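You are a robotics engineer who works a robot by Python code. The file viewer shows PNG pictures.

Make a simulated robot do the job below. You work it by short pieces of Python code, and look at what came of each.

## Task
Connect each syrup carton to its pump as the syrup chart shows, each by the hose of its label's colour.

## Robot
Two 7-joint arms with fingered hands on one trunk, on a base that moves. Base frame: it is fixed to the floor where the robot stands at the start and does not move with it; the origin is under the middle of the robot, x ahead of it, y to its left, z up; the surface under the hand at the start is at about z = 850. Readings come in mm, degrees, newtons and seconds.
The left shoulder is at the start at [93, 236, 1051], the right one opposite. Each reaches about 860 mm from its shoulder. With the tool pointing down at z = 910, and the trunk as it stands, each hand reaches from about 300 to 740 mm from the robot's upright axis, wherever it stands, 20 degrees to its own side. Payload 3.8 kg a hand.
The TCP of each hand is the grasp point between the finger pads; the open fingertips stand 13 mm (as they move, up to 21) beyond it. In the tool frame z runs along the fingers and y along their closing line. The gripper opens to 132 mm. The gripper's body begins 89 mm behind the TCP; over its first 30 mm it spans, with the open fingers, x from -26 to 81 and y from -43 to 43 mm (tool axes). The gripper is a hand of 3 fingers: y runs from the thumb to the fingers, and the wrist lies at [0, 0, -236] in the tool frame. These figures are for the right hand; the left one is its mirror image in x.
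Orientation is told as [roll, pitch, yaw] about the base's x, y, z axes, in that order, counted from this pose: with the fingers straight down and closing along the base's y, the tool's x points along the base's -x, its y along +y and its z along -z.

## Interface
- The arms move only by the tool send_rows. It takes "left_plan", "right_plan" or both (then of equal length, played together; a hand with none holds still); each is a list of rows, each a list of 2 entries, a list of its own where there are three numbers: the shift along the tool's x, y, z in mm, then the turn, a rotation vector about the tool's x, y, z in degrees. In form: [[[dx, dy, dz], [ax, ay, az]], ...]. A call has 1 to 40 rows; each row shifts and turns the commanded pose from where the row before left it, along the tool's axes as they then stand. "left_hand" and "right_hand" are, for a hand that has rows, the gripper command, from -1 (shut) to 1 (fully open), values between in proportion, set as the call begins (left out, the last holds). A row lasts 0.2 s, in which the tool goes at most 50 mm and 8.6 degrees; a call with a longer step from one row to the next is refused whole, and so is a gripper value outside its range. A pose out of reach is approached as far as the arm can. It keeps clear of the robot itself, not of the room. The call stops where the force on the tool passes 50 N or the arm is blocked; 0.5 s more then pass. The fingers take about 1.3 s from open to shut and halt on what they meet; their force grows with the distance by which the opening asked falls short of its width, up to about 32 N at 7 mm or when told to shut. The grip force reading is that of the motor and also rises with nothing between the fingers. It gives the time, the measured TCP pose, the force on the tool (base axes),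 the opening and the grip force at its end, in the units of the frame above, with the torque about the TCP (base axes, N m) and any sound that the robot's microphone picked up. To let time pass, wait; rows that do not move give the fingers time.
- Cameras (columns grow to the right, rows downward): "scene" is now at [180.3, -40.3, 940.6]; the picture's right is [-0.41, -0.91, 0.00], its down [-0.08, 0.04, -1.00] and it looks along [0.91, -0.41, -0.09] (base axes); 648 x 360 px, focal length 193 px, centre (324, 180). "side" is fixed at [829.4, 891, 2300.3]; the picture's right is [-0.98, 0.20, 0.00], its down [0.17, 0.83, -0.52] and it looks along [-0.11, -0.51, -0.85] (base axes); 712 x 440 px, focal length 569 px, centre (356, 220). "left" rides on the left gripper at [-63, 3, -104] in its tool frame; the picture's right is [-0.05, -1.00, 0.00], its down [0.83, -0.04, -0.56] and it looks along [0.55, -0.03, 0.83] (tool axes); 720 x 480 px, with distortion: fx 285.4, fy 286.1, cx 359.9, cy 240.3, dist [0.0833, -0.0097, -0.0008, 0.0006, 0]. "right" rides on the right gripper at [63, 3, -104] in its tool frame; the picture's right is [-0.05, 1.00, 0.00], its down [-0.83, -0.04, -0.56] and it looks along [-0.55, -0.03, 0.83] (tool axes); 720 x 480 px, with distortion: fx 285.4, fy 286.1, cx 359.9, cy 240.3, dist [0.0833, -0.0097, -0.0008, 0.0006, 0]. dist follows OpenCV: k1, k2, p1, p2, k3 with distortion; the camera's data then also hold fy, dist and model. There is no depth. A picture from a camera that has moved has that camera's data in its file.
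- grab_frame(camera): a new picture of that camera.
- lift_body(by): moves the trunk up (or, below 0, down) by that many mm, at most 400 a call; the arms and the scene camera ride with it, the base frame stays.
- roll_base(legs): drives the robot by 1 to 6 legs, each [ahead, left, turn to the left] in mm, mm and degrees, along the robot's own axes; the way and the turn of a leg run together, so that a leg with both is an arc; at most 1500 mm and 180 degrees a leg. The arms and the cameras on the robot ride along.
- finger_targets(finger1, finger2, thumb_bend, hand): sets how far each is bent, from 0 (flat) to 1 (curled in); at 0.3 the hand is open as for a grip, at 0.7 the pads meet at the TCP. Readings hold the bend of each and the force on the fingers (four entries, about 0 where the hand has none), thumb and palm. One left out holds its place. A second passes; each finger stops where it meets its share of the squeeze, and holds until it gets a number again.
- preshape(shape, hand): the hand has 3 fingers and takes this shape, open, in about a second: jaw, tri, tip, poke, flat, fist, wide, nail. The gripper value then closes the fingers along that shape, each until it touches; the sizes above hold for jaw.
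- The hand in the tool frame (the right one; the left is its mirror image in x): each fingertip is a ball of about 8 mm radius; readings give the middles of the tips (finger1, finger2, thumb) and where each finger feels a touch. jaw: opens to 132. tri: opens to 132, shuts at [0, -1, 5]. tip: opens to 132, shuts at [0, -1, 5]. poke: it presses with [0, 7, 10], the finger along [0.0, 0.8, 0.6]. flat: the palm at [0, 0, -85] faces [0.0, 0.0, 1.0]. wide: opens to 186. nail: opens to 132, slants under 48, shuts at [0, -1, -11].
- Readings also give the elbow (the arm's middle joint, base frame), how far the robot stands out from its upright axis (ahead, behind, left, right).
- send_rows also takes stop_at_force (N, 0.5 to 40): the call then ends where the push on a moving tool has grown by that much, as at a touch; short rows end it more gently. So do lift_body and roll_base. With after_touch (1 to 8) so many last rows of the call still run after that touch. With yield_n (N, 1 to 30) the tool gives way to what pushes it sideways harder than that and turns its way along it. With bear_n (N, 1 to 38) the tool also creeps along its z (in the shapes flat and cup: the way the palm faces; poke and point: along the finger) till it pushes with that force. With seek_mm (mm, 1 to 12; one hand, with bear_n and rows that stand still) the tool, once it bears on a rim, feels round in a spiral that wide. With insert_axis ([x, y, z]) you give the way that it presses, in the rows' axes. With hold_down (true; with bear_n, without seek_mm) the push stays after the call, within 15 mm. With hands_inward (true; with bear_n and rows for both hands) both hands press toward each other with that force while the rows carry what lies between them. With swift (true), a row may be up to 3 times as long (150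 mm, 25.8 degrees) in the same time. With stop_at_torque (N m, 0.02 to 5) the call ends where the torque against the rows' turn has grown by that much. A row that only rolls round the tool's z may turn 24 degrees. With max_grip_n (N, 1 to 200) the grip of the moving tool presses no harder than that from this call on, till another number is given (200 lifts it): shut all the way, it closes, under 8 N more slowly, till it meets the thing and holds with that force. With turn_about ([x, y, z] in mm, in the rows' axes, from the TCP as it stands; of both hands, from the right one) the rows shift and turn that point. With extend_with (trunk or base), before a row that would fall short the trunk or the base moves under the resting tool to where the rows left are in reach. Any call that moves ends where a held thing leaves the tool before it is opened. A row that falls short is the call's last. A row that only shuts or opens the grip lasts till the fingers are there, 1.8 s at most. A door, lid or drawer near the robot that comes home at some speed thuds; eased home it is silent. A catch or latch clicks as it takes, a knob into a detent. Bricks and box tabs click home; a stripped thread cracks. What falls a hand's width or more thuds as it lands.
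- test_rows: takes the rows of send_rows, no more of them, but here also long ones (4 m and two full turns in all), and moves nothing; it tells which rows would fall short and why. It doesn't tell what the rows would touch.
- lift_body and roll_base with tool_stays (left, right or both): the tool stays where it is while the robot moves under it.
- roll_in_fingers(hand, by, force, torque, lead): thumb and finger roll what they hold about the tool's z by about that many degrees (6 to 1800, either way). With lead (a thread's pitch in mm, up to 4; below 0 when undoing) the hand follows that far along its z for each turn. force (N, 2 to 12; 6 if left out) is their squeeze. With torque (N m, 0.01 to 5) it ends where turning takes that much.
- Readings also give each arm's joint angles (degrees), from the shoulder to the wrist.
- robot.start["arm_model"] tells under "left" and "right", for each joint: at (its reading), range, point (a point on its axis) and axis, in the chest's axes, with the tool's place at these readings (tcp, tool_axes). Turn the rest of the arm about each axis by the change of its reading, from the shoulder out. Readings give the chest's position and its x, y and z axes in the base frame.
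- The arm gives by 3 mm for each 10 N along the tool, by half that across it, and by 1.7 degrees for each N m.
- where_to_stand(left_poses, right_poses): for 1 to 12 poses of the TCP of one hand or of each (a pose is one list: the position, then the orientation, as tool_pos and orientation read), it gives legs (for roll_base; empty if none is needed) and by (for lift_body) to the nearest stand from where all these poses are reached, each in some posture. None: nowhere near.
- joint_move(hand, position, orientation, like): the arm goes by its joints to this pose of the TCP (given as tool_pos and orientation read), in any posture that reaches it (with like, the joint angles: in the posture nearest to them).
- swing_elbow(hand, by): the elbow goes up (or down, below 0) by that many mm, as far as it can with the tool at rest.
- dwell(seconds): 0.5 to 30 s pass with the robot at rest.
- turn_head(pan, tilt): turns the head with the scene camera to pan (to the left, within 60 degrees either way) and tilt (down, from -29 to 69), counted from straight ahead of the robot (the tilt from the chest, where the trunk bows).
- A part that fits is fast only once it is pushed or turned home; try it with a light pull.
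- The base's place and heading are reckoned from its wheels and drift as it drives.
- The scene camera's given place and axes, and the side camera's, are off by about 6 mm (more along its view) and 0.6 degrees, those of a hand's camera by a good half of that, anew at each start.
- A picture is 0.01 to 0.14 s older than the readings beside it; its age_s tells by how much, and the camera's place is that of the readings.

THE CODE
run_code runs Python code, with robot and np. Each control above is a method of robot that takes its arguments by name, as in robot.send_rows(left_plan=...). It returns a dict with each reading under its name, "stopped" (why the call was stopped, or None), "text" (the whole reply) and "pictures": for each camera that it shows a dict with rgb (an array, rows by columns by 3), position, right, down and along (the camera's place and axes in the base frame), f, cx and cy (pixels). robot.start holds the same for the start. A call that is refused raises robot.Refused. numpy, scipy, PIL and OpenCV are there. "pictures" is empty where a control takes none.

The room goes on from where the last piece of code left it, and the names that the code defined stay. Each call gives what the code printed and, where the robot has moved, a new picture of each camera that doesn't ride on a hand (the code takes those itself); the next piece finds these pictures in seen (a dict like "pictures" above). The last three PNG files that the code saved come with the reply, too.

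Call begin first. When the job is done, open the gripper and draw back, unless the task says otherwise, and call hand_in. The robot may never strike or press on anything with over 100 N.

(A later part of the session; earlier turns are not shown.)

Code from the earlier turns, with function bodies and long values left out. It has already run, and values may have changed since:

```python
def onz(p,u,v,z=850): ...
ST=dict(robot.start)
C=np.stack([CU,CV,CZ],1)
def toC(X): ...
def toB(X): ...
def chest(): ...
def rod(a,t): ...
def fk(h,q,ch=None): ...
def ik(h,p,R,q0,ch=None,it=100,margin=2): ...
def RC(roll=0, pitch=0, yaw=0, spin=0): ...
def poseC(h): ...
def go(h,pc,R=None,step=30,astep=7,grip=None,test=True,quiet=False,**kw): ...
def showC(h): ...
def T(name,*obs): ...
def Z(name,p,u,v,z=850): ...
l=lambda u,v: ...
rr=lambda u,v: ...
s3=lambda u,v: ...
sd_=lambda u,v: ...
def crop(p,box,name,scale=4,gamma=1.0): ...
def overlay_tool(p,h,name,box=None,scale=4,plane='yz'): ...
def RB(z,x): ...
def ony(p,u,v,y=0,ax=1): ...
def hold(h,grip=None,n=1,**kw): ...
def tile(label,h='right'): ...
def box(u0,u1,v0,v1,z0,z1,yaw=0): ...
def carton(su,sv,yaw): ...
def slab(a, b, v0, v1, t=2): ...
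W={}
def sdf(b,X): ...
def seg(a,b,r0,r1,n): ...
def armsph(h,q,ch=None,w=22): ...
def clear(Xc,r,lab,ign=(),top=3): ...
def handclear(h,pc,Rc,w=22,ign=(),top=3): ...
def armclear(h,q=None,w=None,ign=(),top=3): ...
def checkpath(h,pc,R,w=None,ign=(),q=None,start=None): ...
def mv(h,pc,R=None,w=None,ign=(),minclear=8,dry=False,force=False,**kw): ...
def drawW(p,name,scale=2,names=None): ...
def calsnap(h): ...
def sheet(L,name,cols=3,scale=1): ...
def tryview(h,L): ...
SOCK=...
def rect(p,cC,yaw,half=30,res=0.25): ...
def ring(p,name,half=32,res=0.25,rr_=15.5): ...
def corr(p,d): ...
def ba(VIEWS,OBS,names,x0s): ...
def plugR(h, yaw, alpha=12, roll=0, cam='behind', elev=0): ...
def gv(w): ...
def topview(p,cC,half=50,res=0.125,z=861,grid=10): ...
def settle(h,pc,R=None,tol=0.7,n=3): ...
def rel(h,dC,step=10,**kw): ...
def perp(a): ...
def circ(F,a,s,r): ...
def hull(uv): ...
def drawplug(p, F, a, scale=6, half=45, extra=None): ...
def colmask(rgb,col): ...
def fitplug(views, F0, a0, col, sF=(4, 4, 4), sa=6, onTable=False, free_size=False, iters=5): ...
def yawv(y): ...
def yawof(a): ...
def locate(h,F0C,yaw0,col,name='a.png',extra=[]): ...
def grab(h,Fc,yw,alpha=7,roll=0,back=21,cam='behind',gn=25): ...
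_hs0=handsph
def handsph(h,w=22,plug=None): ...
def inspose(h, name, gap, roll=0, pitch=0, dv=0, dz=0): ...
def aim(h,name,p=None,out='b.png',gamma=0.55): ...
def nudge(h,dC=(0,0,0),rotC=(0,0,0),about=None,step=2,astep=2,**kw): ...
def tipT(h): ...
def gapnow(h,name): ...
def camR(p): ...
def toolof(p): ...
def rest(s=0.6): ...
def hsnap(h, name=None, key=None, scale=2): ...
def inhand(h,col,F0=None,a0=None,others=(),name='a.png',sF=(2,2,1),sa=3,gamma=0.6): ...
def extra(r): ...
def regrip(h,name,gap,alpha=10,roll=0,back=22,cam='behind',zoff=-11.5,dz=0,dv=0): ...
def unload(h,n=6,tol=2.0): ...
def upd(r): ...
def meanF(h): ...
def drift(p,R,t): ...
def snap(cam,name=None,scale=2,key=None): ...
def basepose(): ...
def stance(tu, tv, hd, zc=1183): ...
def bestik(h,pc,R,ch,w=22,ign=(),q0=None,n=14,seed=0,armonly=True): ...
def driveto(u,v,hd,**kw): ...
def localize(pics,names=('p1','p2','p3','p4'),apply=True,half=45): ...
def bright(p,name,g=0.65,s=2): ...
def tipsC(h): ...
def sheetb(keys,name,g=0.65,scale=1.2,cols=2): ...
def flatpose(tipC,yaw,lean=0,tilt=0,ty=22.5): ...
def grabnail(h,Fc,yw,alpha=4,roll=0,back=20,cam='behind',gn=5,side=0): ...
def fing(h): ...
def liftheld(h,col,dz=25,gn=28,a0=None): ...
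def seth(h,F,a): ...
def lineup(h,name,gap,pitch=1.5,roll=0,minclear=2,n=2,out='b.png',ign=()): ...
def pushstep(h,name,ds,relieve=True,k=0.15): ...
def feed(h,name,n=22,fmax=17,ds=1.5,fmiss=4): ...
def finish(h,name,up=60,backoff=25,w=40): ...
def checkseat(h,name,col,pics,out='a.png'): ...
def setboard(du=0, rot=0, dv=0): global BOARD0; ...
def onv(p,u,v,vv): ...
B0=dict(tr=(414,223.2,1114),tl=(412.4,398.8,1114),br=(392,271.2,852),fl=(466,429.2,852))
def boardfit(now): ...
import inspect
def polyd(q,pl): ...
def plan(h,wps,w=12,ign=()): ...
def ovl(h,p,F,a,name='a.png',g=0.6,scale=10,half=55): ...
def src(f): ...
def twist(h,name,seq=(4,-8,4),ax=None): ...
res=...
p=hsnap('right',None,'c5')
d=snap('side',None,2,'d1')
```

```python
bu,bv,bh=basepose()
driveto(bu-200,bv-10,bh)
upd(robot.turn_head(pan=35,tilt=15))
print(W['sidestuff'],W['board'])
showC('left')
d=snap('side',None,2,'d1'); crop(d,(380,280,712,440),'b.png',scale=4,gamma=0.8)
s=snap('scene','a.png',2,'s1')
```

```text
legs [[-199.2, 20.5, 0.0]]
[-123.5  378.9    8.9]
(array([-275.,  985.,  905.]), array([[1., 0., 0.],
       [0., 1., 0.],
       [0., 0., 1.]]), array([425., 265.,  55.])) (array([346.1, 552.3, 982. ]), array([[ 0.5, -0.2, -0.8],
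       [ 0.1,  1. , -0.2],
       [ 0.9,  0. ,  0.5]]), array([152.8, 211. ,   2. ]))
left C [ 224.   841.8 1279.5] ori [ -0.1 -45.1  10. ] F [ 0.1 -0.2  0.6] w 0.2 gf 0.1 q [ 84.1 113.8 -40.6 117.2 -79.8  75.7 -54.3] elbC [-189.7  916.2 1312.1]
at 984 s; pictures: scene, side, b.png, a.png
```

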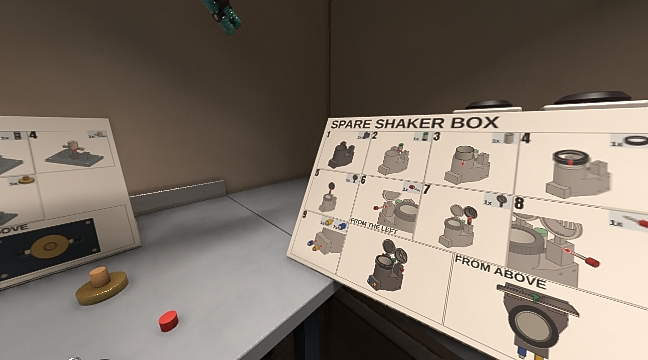

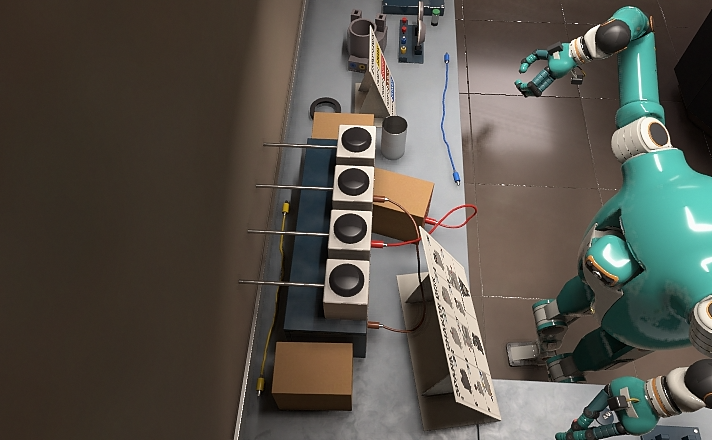

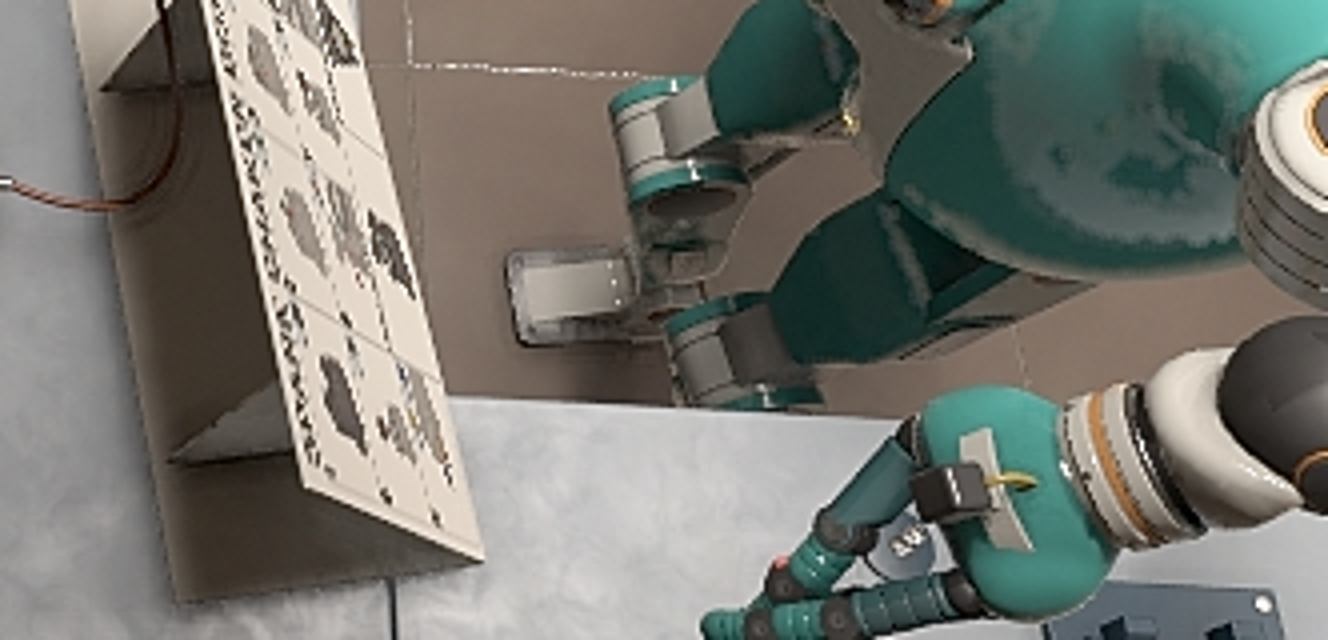

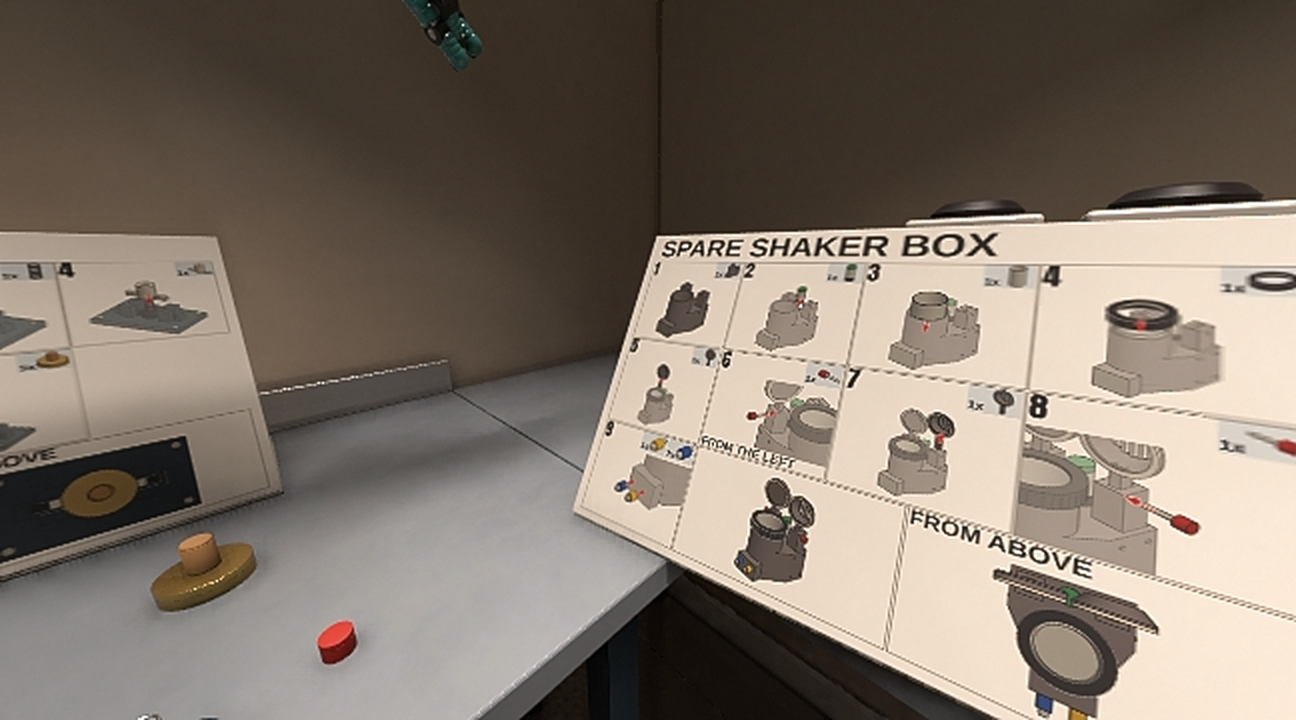

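```python
RL=RC(-40,-35,0); Rc=C.T@RL; print(Rc)
def tipTCP(tip,R,off=(0,21,16)): return np.array(tip,float)-(C.T@R)@np.array(off,float)
wpsL=[([215,760,1150],RC(-20,-40,5)),(tipTCP([215,690,960],RL),RL),(tipTCP([225,690,885],RL),RL)]
plan('left',wpsL,w=0)
for u in (245,255): print(u,handclear('left',tipTCP([u,690,885],RL),Rc,0,top=5))
```

```text
[[-0.8  0.4  0.4]
 [ 0.   0.8 -0.6]
 [-0.6 -0.5 -0.6]]
[ 215  760 1150] ([(143.5, 'board', 'finger', np.float64(1.0)), (175.6, 'ribL', 'finger', np.float64(1.0)), (178.0, 'sidestuff', 'finger', np.float64(1.0))], np.float64(0.0), array([ 78.3, 121.3, -60.6, 129. , -60.1,  44.3, -73.7]))
[200. 684. 981.] ([(26.4, 'sidestuff', 'finger', np.float64(1.0)), (76.3, 'board', 'finger', np.float64(1.0)), (85.1, 'rib2L', 'finger', np.float64(1.0))], np.float64(0.2), array([  67.7,  106.2,  -83.8,  127.3,  -32.3,   25.1, -121. ]))
[210. 684. 906.] ([(-8.7, 'sidestuff', 'palm', np.float64(1.0)), (30.0, 'board', 'finger', np.float64(1.0)), (32.8, 'sidectr', 'finger', np.float64(1.0))], np.float64(0.1), array([  59.3,   96.8,  -85.3,  121. ,  -27.3,   19. , -133.8]))
245 [(7.3, 'sidestuff', 'palm'), (13.0, 'board', 'finger'), (32.7, 'sidectr', 'finger'), (33.3, 'boardbase', 'finger'), (54.2, 'rib2L', 'finger')]
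255 [(4.5, 'board', 'finger'), (15.0, 'sidestuff', 'palm'), (30.4, 'boardbase', 'finger'), (32.7, 'sidectr', 'finger'), (44.5, 'rib2L', 'finger')]
at 984 s; pictures: none, as the robot has not moved
```

```python
mv('left',*wpsL[0],w=0,step=35)
mv('left',*wpsL[1],w=0,step=25,stop_at_force=4)
mv('left',tipTCP([238,690,885],RL),RL,w=0,step=15,ign=('sidestuff',),stop_at_force=3)
r=nudge('left',(60,0,0),step=3,stop_at_force=4)
print(r['stopped']); rest(0.5); print(meanF('left'),tipsC('left'))
d=snap('side',None,2,'d1'); crop(d,(380,200,540,440),'b.png',scale=5,gamma=0.8)
```

```text
check [(143.5, 'board', 'finger', np.float64(1.0)), (175.6, 'ribL', 'finger', np.float64(1.0)), (178.0, 'sidestuff', 'finger', np.float64(1.0))] 0.0 
left C [ 214.7  759.8 1160. ] ori [-19.7 -40.2   4.8] F [-0.4 -0.3 -0.2] w 0.2 gf 0.1 q [ 77.5 121.6 -58.4 128.8 -59.2  45.2 -73.6] elbC [-222.5  906.1 1318.4]
  check [(26.4, 'sidestuff', 'finger', np.float64(1.0)), (76.3, 'board', 'finger', np.float64(1.0)), (85.1, 'rib2L', 'finger', np.float64(1.0))] 0.2 
left C [199.1 682.8 979.6] ori [-40.2 -34.9   0. ] F [ 0.2 -0.8  0.1] w 0.2 gf 0.1 q [  63.6  105.7  -80.3  127.6  -32.6   24.4 -120.9] elbC [-143.2  934.2 1269. ]
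  check [(18.9, 'board', 'finger', np.float64(1.0)), (32.8, 'sidectr', 'finger', np.float64(1.0)), (36.4, 'boardbase', 'finger', np.float64(1.0))] 0.1 
left C [222.4 682.9 905.1] ori [-40.3 -35.    0.1] F [-0.   0.1  0.5] w 0.2 gf 0.0 q [  60.    95.5  -84.1  119.4  -29.    19.6 -131.2] elbC [-102.3  941.5 1225.7]
left C [282.4 684.6 901.8] ori [-40.2 -35.1   0.1] F [-0.4 -0.3  0.9] w 0.2 gf 0.0 q [  66.2   87.   -86.6  108.6  -30.    22.9 -127.5] elbC [ -56.6  934.  1208.7]
None
[-0.5  0.1  0.1] [[306.9 689.9 887.3]
 [286.6 689.7 873.6]
 [291.7 699.6 888.6]]
at 1004 s; pictures: scene, side, b.png
```

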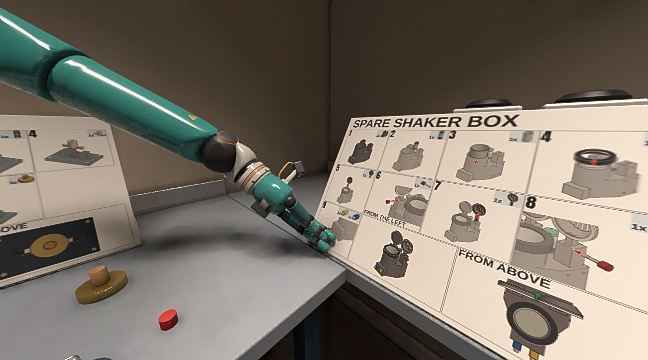

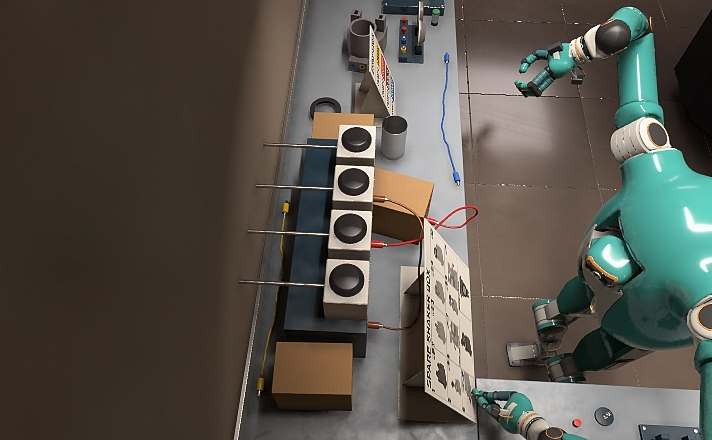

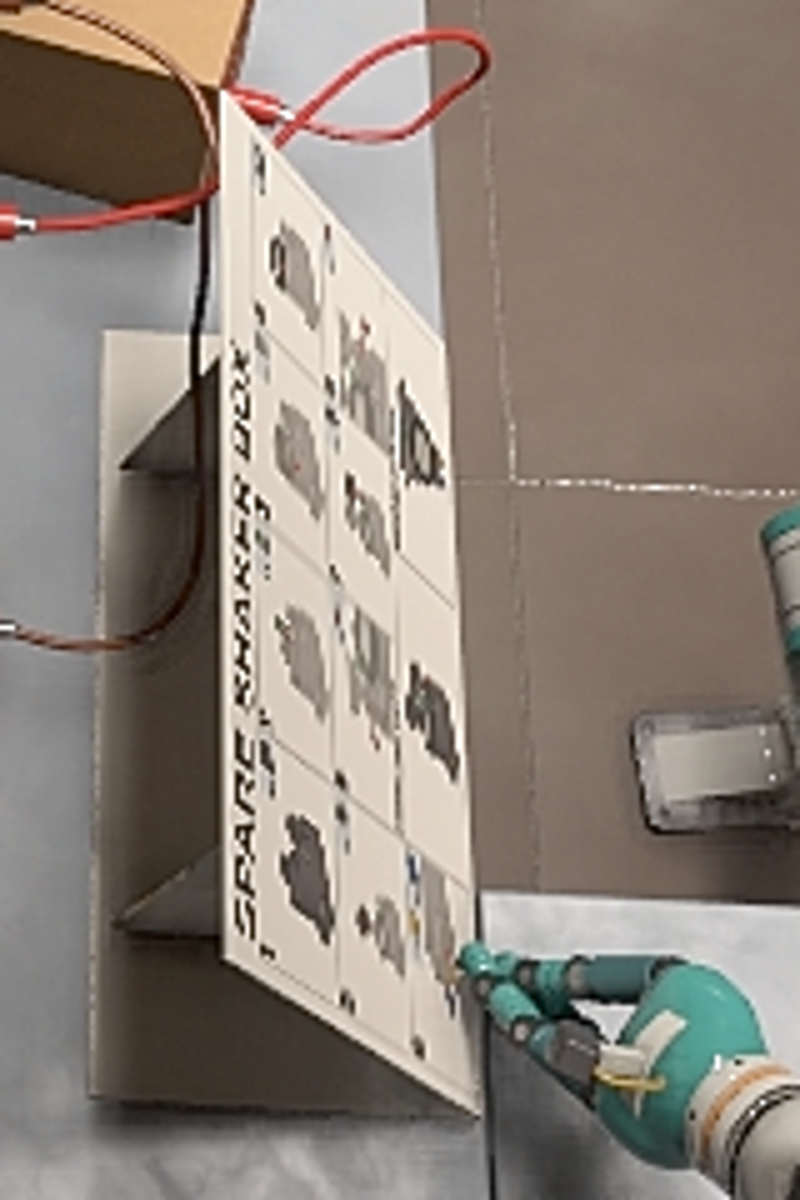

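```python
def bf(tr,tl,br,fl,x0=380,y0=200,s=5):
    f=lambda p:(x0+p[0]/s,y0+p[1]/s)
    return boardfit(dict(tr=f(tr),tl=f(tl),br=f(br),fl=f(fl)))
bf((222,90),(224,958),(105,331),(480,1117))
```

```text
board du,dv,rot [-25.3 -16.2  -0.1] res [-0.1  0.2  0.4 -0.1 -0.3  1.   0.  -1. ]
at 1004 s; pictures: none, as the robot has not moved
```

```python
nudge('left',(-25,0,0),step=8,quiet=True)
mv('left',[230,700,1050],RC(-30,-38,0),w=0,step=25)
mv('left',[260,800,1280],RC(0,-45,10),w=0,step=35)
src(flatpose); src(bestik); src(armclear); src(armsph); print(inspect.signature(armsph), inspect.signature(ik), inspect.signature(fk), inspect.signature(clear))
d=snap('side',None,2,'d1'); crop(d,(230,300,380,420),'b.png',scale=8,gamma=0.7)
for px in [(261,379),(260,390),(259.7,396)]: print(toC(np.array(onz(d,*px,858.5)).ravel()))
print(W['lemon'])
```

```text
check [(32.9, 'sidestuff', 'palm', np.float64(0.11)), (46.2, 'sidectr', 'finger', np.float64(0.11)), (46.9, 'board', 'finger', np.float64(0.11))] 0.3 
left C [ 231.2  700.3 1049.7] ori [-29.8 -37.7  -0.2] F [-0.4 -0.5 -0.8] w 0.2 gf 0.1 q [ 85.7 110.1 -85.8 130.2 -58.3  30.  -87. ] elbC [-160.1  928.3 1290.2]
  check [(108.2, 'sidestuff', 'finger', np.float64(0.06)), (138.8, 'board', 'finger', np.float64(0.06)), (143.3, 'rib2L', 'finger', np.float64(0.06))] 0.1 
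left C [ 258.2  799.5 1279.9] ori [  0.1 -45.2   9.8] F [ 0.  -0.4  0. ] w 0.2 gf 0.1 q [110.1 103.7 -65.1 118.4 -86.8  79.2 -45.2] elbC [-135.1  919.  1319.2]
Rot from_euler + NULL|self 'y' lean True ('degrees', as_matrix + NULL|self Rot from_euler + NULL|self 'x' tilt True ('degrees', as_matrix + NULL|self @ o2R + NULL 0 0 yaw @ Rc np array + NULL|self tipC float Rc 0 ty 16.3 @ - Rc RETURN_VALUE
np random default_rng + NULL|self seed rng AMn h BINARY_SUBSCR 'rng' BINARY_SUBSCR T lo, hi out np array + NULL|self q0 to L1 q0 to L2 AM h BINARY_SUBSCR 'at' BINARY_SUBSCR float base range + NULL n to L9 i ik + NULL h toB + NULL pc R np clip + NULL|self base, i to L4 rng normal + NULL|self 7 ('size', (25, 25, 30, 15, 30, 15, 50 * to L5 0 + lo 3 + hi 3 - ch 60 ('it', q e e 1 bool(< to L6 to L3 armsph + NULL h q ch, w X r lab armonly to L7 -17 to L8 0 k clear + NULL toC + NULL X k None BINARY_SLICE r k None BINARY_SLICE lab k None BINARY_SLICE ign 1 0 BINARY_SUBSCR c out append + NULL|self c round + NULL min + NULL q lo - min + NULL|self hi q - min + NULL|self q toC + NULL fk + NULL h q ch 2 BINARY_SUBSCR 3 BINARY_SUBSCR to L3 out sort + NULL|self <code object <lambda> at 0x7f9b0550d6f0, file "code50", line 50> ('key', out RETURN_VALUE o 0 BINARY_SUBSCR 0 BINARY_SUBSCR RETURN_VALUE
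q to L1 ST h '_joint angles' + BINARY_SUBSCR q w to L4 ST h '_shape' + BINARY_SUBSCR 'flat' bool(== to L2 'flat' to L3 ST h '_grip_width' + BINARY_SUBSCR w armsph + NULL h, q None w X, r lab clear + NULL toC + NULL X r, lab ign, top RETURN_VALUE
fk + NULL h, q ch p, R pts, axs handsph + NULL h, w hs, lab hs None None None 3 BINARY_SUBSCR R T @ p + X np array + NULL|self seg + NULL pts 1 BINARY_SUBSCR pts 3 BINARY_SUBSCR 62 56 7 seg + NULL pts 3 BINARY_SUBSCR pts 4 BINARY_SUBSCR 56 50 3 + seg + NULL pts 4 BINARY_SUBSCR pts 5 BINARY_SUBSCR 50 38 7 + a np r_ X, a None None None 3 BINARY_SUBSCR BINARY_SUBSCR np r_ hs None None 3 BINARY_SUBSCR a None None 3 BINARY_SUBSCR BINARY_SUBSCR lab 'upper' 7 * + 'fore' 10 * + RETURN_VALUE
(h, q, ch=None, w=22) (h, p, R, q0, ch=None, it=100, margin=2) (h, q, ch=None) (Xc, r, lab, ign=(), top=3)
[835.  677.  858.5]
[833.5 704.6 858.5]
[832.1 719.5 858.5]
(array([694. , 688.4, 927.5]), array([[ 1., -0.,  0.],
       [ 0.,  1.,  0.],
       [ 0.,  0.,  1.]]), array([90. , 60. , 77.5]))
at 1009 s; pictures: scene, side, b.png
```

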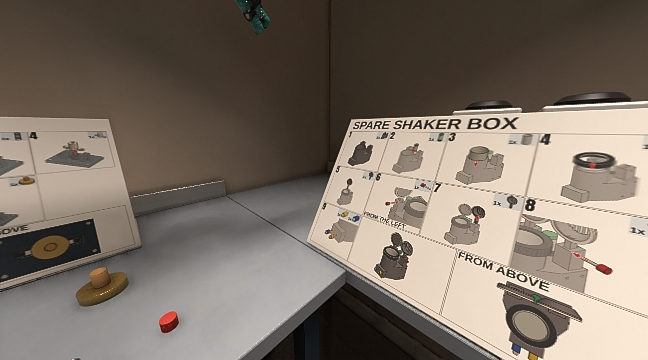

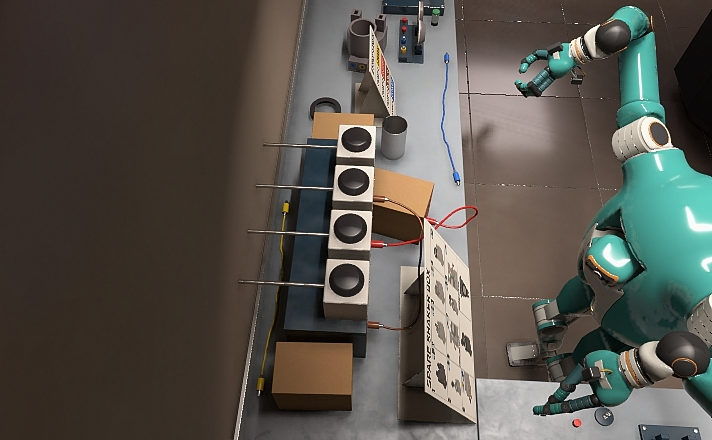

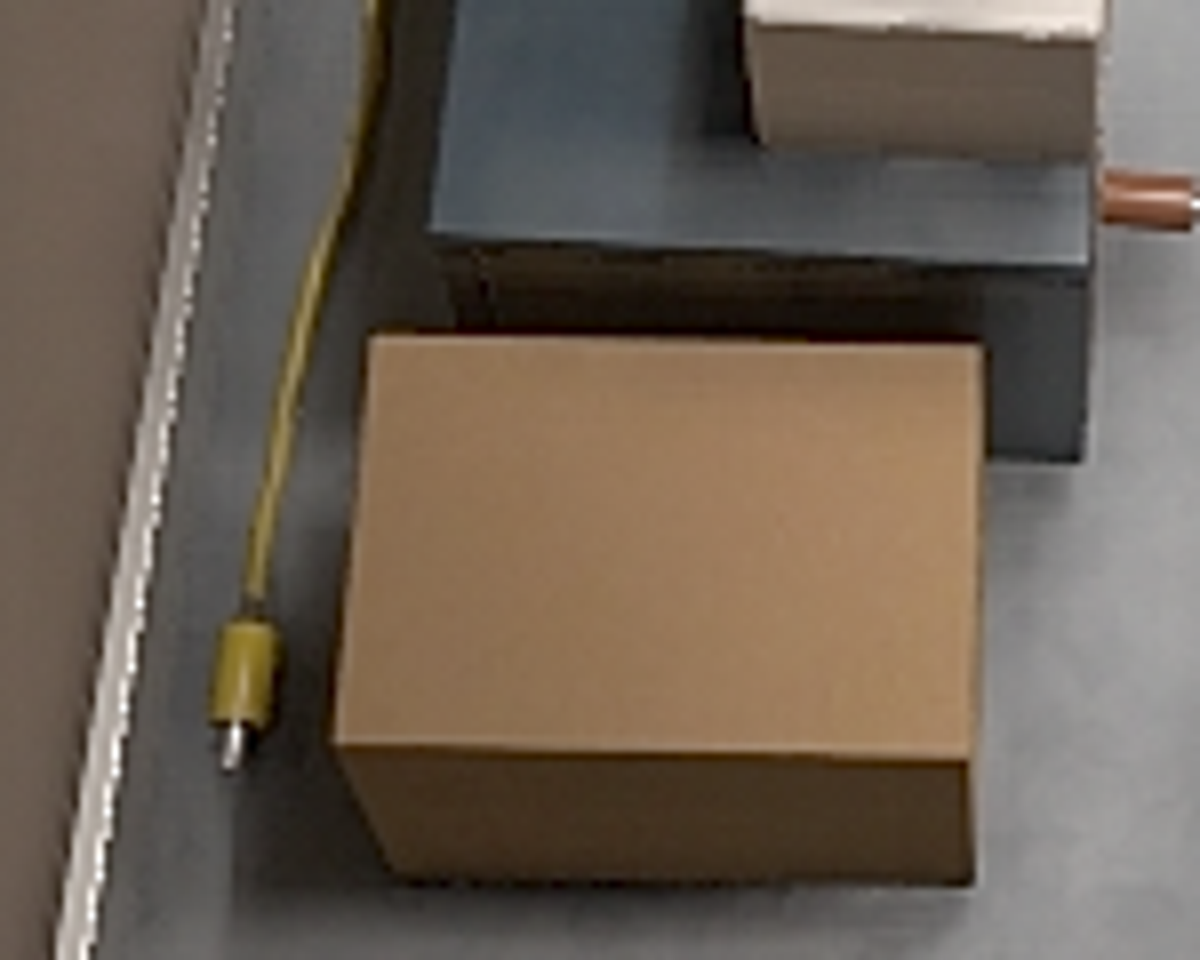

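```python
for tilt in (-25,-30,-35,-40,30):
  for lean in (-6,-4,-2,0,4):
    pc,Rc=flatpose([834,668,861],180,lean,tilt)
    c=handclear('left',pc,Rc,'flat',ign=('counter',),top=3)
    print(tilt,lean,np.round(pc-236*Rc[:,2]),c)
```

```text
-25 -6 [ 857.  795. 1079.] [(-25.9, 'wall', 'wrist'), (-20.4, 'lemon', 'cam'), (1.4, 'splash', 'finger')]
-25 -4 [ 849.  795. 1080.] [(-24.1, 'lemon', 'cam'), (-18.3, 'wall', 'wrist'), (2.9, 'splash', 'finger')]
-25 -2 [ 842.  795. 1080.] [(-27.9, 'lemon', 'cam'), (-10.6, 'wall', 'wrist'), (4.4, 'splash', 'finger')]
-25 0 [ 834.  795. 1080.] [(-28.3, 'lemon', 'cam'), (-3.0, 'wall', 'wrist'), (6.0, 'splash', 'finger')]
-25 4 [ 819.  795. 1080.] [(-28.1, 'lemon', 'cam'), (8.7, 'splash', 'finger'), (12.3, 'wall', 'wrist')]
-30 -6 [ 856.  814. 1067.] [(-24.7, 'wall', 'wrist'), (-19.6, 'lemon', 'cam'), (1.5, 'splash', 'finger')]
-30 -4 [ 848.  814. 1068.] [(-19.5, 'lemon', 'cam'), (-17.5, 'wall', 'wrist'), (3.0, 'splash', 'finger')]
-30 -2 [ 841.  814. 1068.] [(-19.4, 'lemon', 'cam'), (-10.2, 'wall', 'wrist'), (4.5, 'splash', 'finger')]
-30 0 [ 834.  814. 1068.] [(-19.3, 'lemon', 'cam'), (-3.0, 'wall', 'wrist'), (6.0, 'splash', 'finger')]
-30 4 [ 820.  814. 1068.] [(-19.1, 'lemon', 'cam'), (8.7, 'splash', 'finger'), (11.5, 'wall', 'wrist')]
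-35 -6 [ 854.  831. 1054.] [(-23.3, 'wall', 'wrist'), (-11.2, 'lemon', 'cam'), (1.6, 'splash', 'finger')]
-35 -4 [ 848.  831. 1054.] [(-16.5, 'wall', 'wrist'), (-11.1, 'lemon', 'cam'), (3.1, 'splash', 'finger')]
-35 -2 [ 841.  831. 1055.] [(-11.0, 'lemon', 'cam'), (-9.8, 'wall', 'wrist'), (4.6, 'splash', 'finger')]
-35 0 [ 834.  831. 1055.] [(-10.9, 'lemon', 'cam'), (-3.0, 'wall', 'wrist'), (6.0, 'splash', 'finger')]
-35 4 [ 820.  831. 1054.] [(-10.7, 'lemon', 'cam'), (8.7, 'splash', 'finger'), (10.5, 'wall', 'wrist')]
-40 -6 [ 853.  847. 1039.] [(-21.7, 'wall', 'wrist'), (-3.4, 'lemon', 'cam'), (0.6, 'splash', 'finger')]
-40 -4 [ 846.  847. 1039.] [(-15.5, 'wall', 'wrist'), (-3.4, 'lemon', 'cam'), (2.4, 'splash', 'finger')]
-40 -2 [ 840.  847. 1040.] [(-9.2, 'wall', 'wrist'), (-3.3, 'lemon', 'cam'), (4.3, 'splash', 'finger')]
-40 0 [ 834.  847. 1040.] [(-3.2, 'lemon', 'cam'), (-3.0, 'wall', 'wrist'), (6.0, 'splash', 'finger')]
-40 4 [ 822.  847. 1039.] [(-3.0, 'lemon', 'cam'), (8.7, 'splash', 'finger'), (9.5, 'wall', 'wrist')]
30 -6 [ 858.  561. 1089.] [(-27.0, 'wall', 'wrist'), (-8.1, 'lemon', 'cam'), (-7.7, 'pipe1', 'wrist')]
30 -4 [ 850.  561. 1090.] [(-19.0, 'wall', 'wrist'), (-8.2, 'lemon', 'cam'), (-7.9, 'pipe1', 'wrist')]
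30 -2 [ 842.  561. 1091.] [(-11.0, 'wall', 'wrist'), (-8.4, 'lemon', 'cam'), (-8.0, 'pipe1', 'wrist')]
30 0 [ 834.  561. 1091.] [(-8.5, 'lemon', 'cam'), (-8.1, 'pipe1', 'wrist'), (-4.3, 'shelfB', 'cam')]
30 4 [ 818.  561. 1090.] [(-9.1, 'shelfB', 'cam'), (-9.1, 'shelfL', 'cam'), (-8.7, 'lemon', 'cam')]
at 1009 s; pictures: none, as the robot has not moved
```

```python
upd(robot.preshape(shape='wide',hand='left')); print(ST['left_fingertips'],ST['left_bend'])
upd(robot.turn_head(pan=50,tilt=-20))
ims=[]
for f,t in ((0.15,0.0),(0.05,0.0),(0.0,0.0)):
    upd(robot.finger_targets(finger1=f,finger2=f,thumb_bend=t,hand='left')); print(f,t,ST['left_fingertips'],ST['left_bend'],ST['left_shape'])
upd(robot.finger_targets(finger1=0.15,finger2=0.15,thumb_bend=0,hand='left'))
hsnap('left','a.png','l1');
```

```text
[[-11.6, 98.1, -9.2], [11.6, 92.7, -3.9], [-0.3, -94.5, -7.8]] [0.06, 0.1, 0.32]
0.15 0.0 [[-12.6, 89.6, -3.0], [12.2, 89.2, -3.5], [0.5, -95.8, -8.8]] [0.15, 0.16, 0.02] fingers
0.05 0.0 [[-11.8, 98.8, -8.5], [12.8, 98.8, -8.6], [0.5, -95.8, -8.8]] [0.06, 0.06, 0.02] fingers
0.0 0.0 [[-11.9, 103.0, -12.7], [12.2, 104.0, -13.3], [0.5, -95.8, -8.8]] [0.0, 0.0, 0.02] fingers
at 1015 s; pictures: scene, side, a.png
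```

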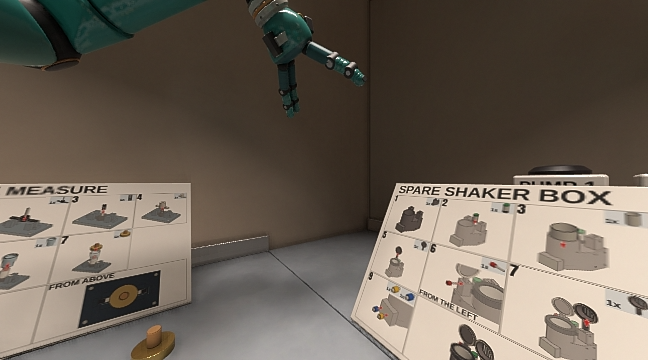

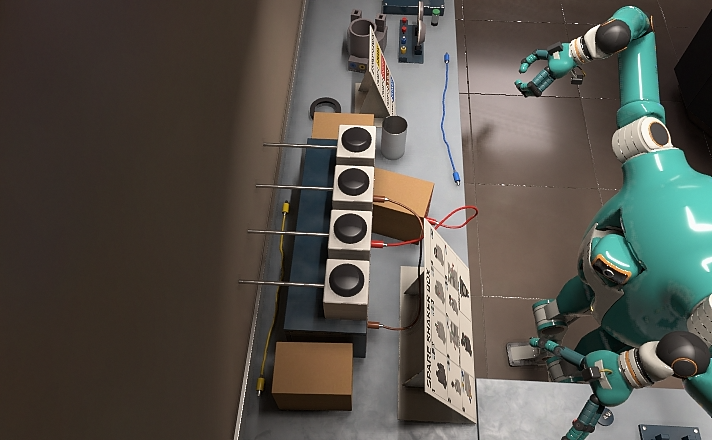

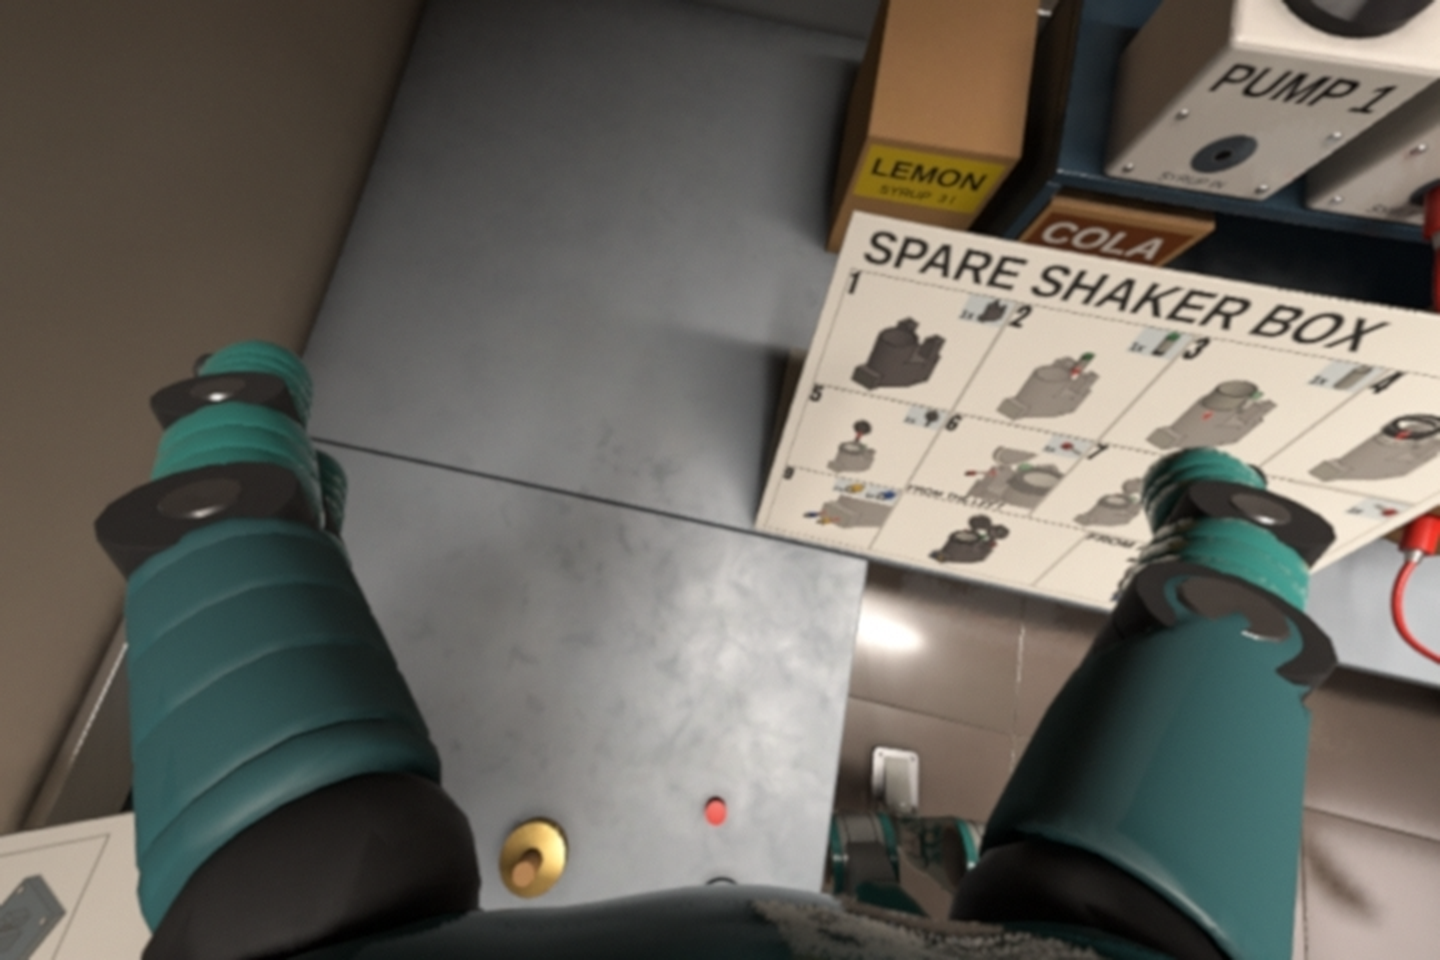

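```python
for f,t in ((0.1,0.7),(0.1,0.85),(0.1,1.0)):
    upd(robot.finger_targets(finger1=f,finger2=f,thumb_bend=t,hand='left')); print(f,t,ST['left_fingertips'],ST['left_bend'],ST['left_shape'])
rest(0.6); print(ST['left_fingertips'],ST['left_bend'])
hsnap('left','a.png','l1');
d=snap('side',None,2,'d1'); crop(d,(510,320,650,440),'b.png',scale=7,gamma=0.7)
```

```text
0.1 0.7 [[-11.7, 95.1, -6.2], [11.3, 94.1, -6.6], [0.4, -37.5, 14.4]] [0.1, 0.1, 0.24] fingers
0.1 0.85 [[-11.7, 95.1, -6.2], [11.3, 94.1, -6.6], [1.0, -4.7, 7.7]] [0.1, 0.1, 0.87] fingers
0.1 1.0 [[-11.7, 95.1, -6.2], [11.3, 94.1, -6.6], [-0.7, 28.1, -35.1]] [0.1, 0.1, 0.99] fingers
[[-11.7, 95.1, -6.2], [11.3, 94.1, -6.6], [0.1, 27.9, -35.7]] [0.1, 0.1, 0.99]
at 1020 s; pictures: scene, side, a.png, b.png
```

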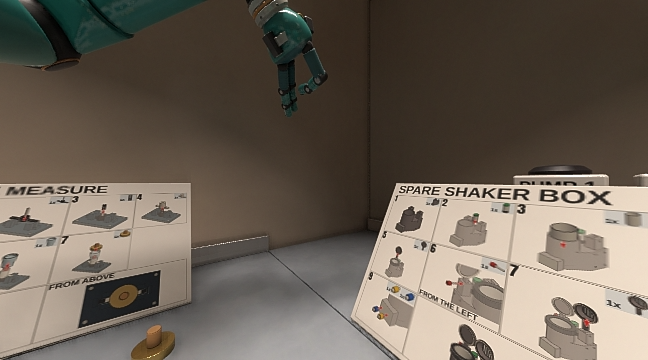

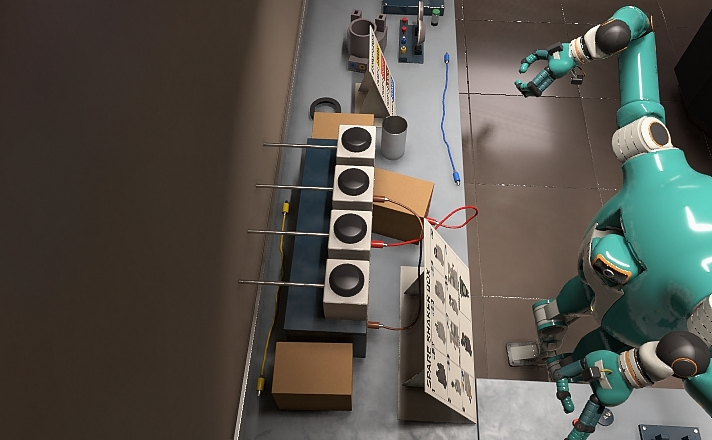

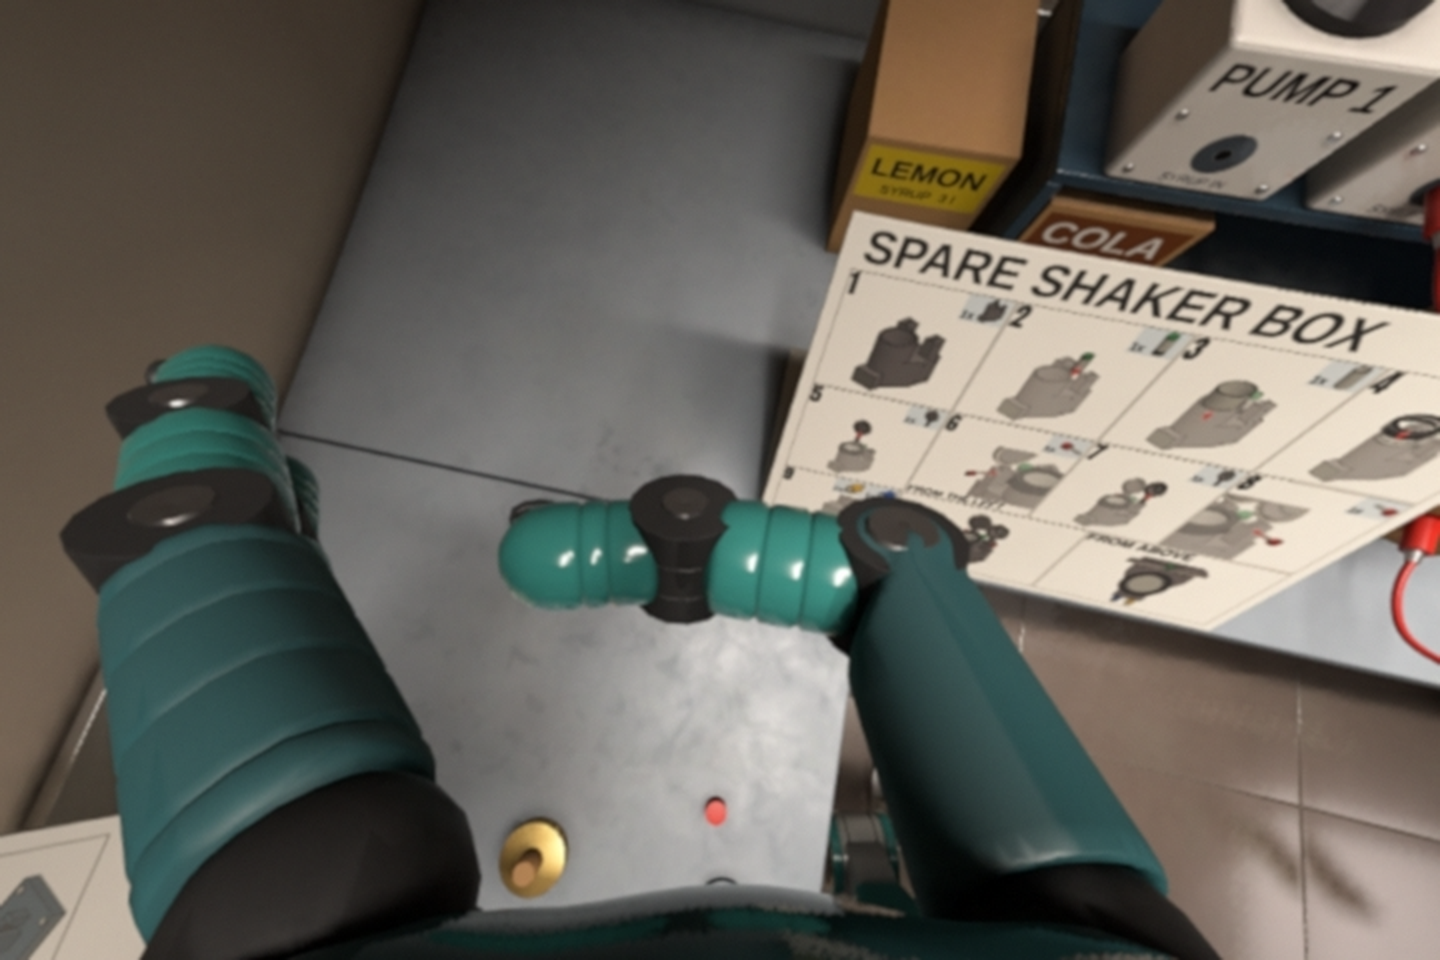

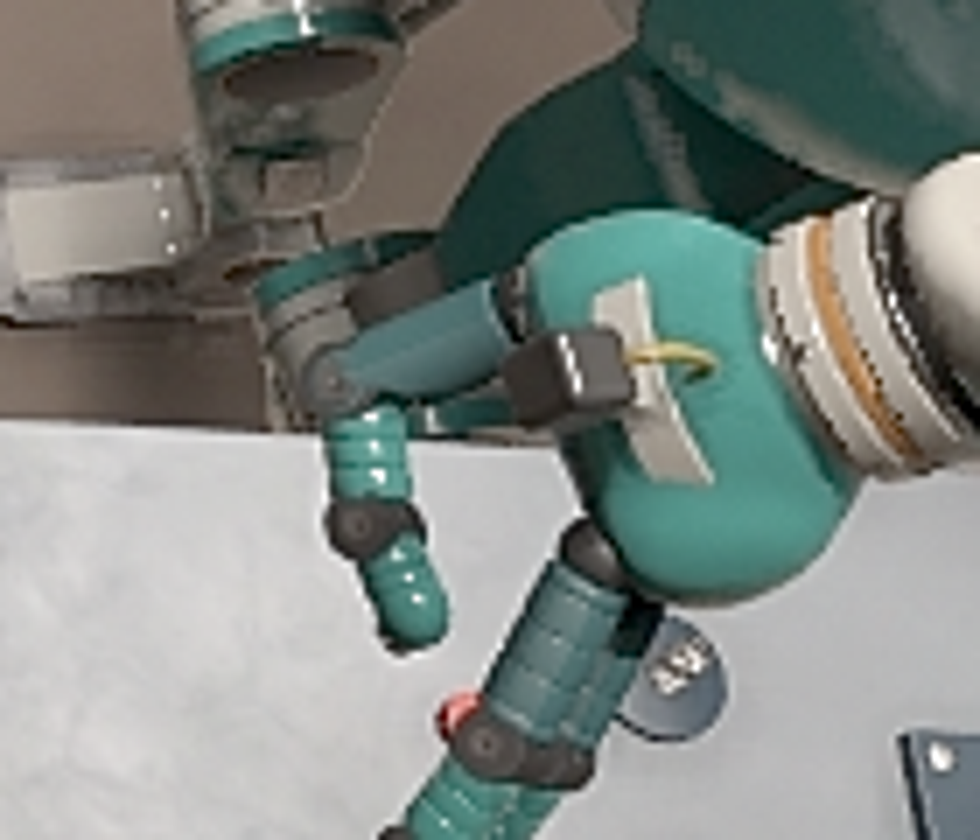

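```python
_hs1=handsph
def handsph(h,w=22,plug=None):
    if isinstance(w,str) and w=='spread':
        X,lab=_hs0(h,'flat')
        keep=[i for i,l in enumerate(lab) if l not in('finger','thumb')]
        X=[X[i] for i in keep]; lab=[lab[i] for i in keep]
        def sg(a,b,r0,r1,n,l):
            for t in np.linspace(0,1,n): X.append(np.r_[np.array(a)*(1-t)+np.array(b)*t,r0*(1-t)+r1*t]); lab.append(l)
        for x in (-12.3,12.3): sg((x,30,-95),(x,98.8,-8.5),13,8.5,9,'finger')
        sg((0,-28,-92),(0,-27,-34),15,14,4,'thumb'); sg((0,-11,-32),(0,28,-35),11,8.5,4,'thumb')
        return np.array(X),lab
    return _hs1(h,w) if plug is None else _hs1(h,w,plug)
def spose(tip,lean,tilt,yaw=180):
    _,Rc=flatpose([0,0,0],yaw,lean,tilt)
    return np.array(tip,float)-Rc@np.array([0,98.8,-8.5]),Rc
for st in [(80,430,-42),(80,430,-30),(75,425,-50)]:
    ch=stance(*st)
    print('stance',st)
    for tip,lean,tilt in [((834,666,861),4,-7),((830,720,861),4,0),((815,790,861),6,12),((770,850,861),10,20)]:
        pc,Rc=spose(tip,lean,tilt)
        o=bestik('left',pc,C@Rc,ch,w='spread',n=10)
        print(tip,np.round(pc-236*Rc[:,2]),handclear('left',pc,Rc,'spread',top=4))
        print('    ',[(x[0],x[1],np.round(x[2]),np.round(x[3])) for x in o[:2]])
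```

```text
stance (80, 430, -42)
Traceback (most recent call last):
  File "code141", line 21, in <module>
    o=bestik('left',pc,C@Rc,ch,w='spread',n=10)
  File "code50", line 46, in bestik
    q,e=ik(h,toB(pc),R,np.clip(base+(rng.normal(size=7)*[25,25,30,15,30,15,50] if i else 0),lo+3,hi-3),ch,it=60)
        ~~^^^^^^^^^^^^^^^^^^^^^^^^^^^^^^^^^^^^^^^^^^^^^^^^^^^^^^^^^^^^^^^^^^^^^^^^^^^^^^^^^^^^^^^^^^^^^^^^^^^^^^
  File "code5", line 25, in ik
    pp,RR,pts,axs=fk(h,q,ch)
                  ~~^^^^^^^^
  File "code5", line 14, in fk
    R=cR.copy();t=cp.copy();pts=[];axs=[]
      ^^^^^^^
AttributeError: 'tuple' object has no attribute 'copy'
at 1020 s; pictures: none, as the robot has not moved
```

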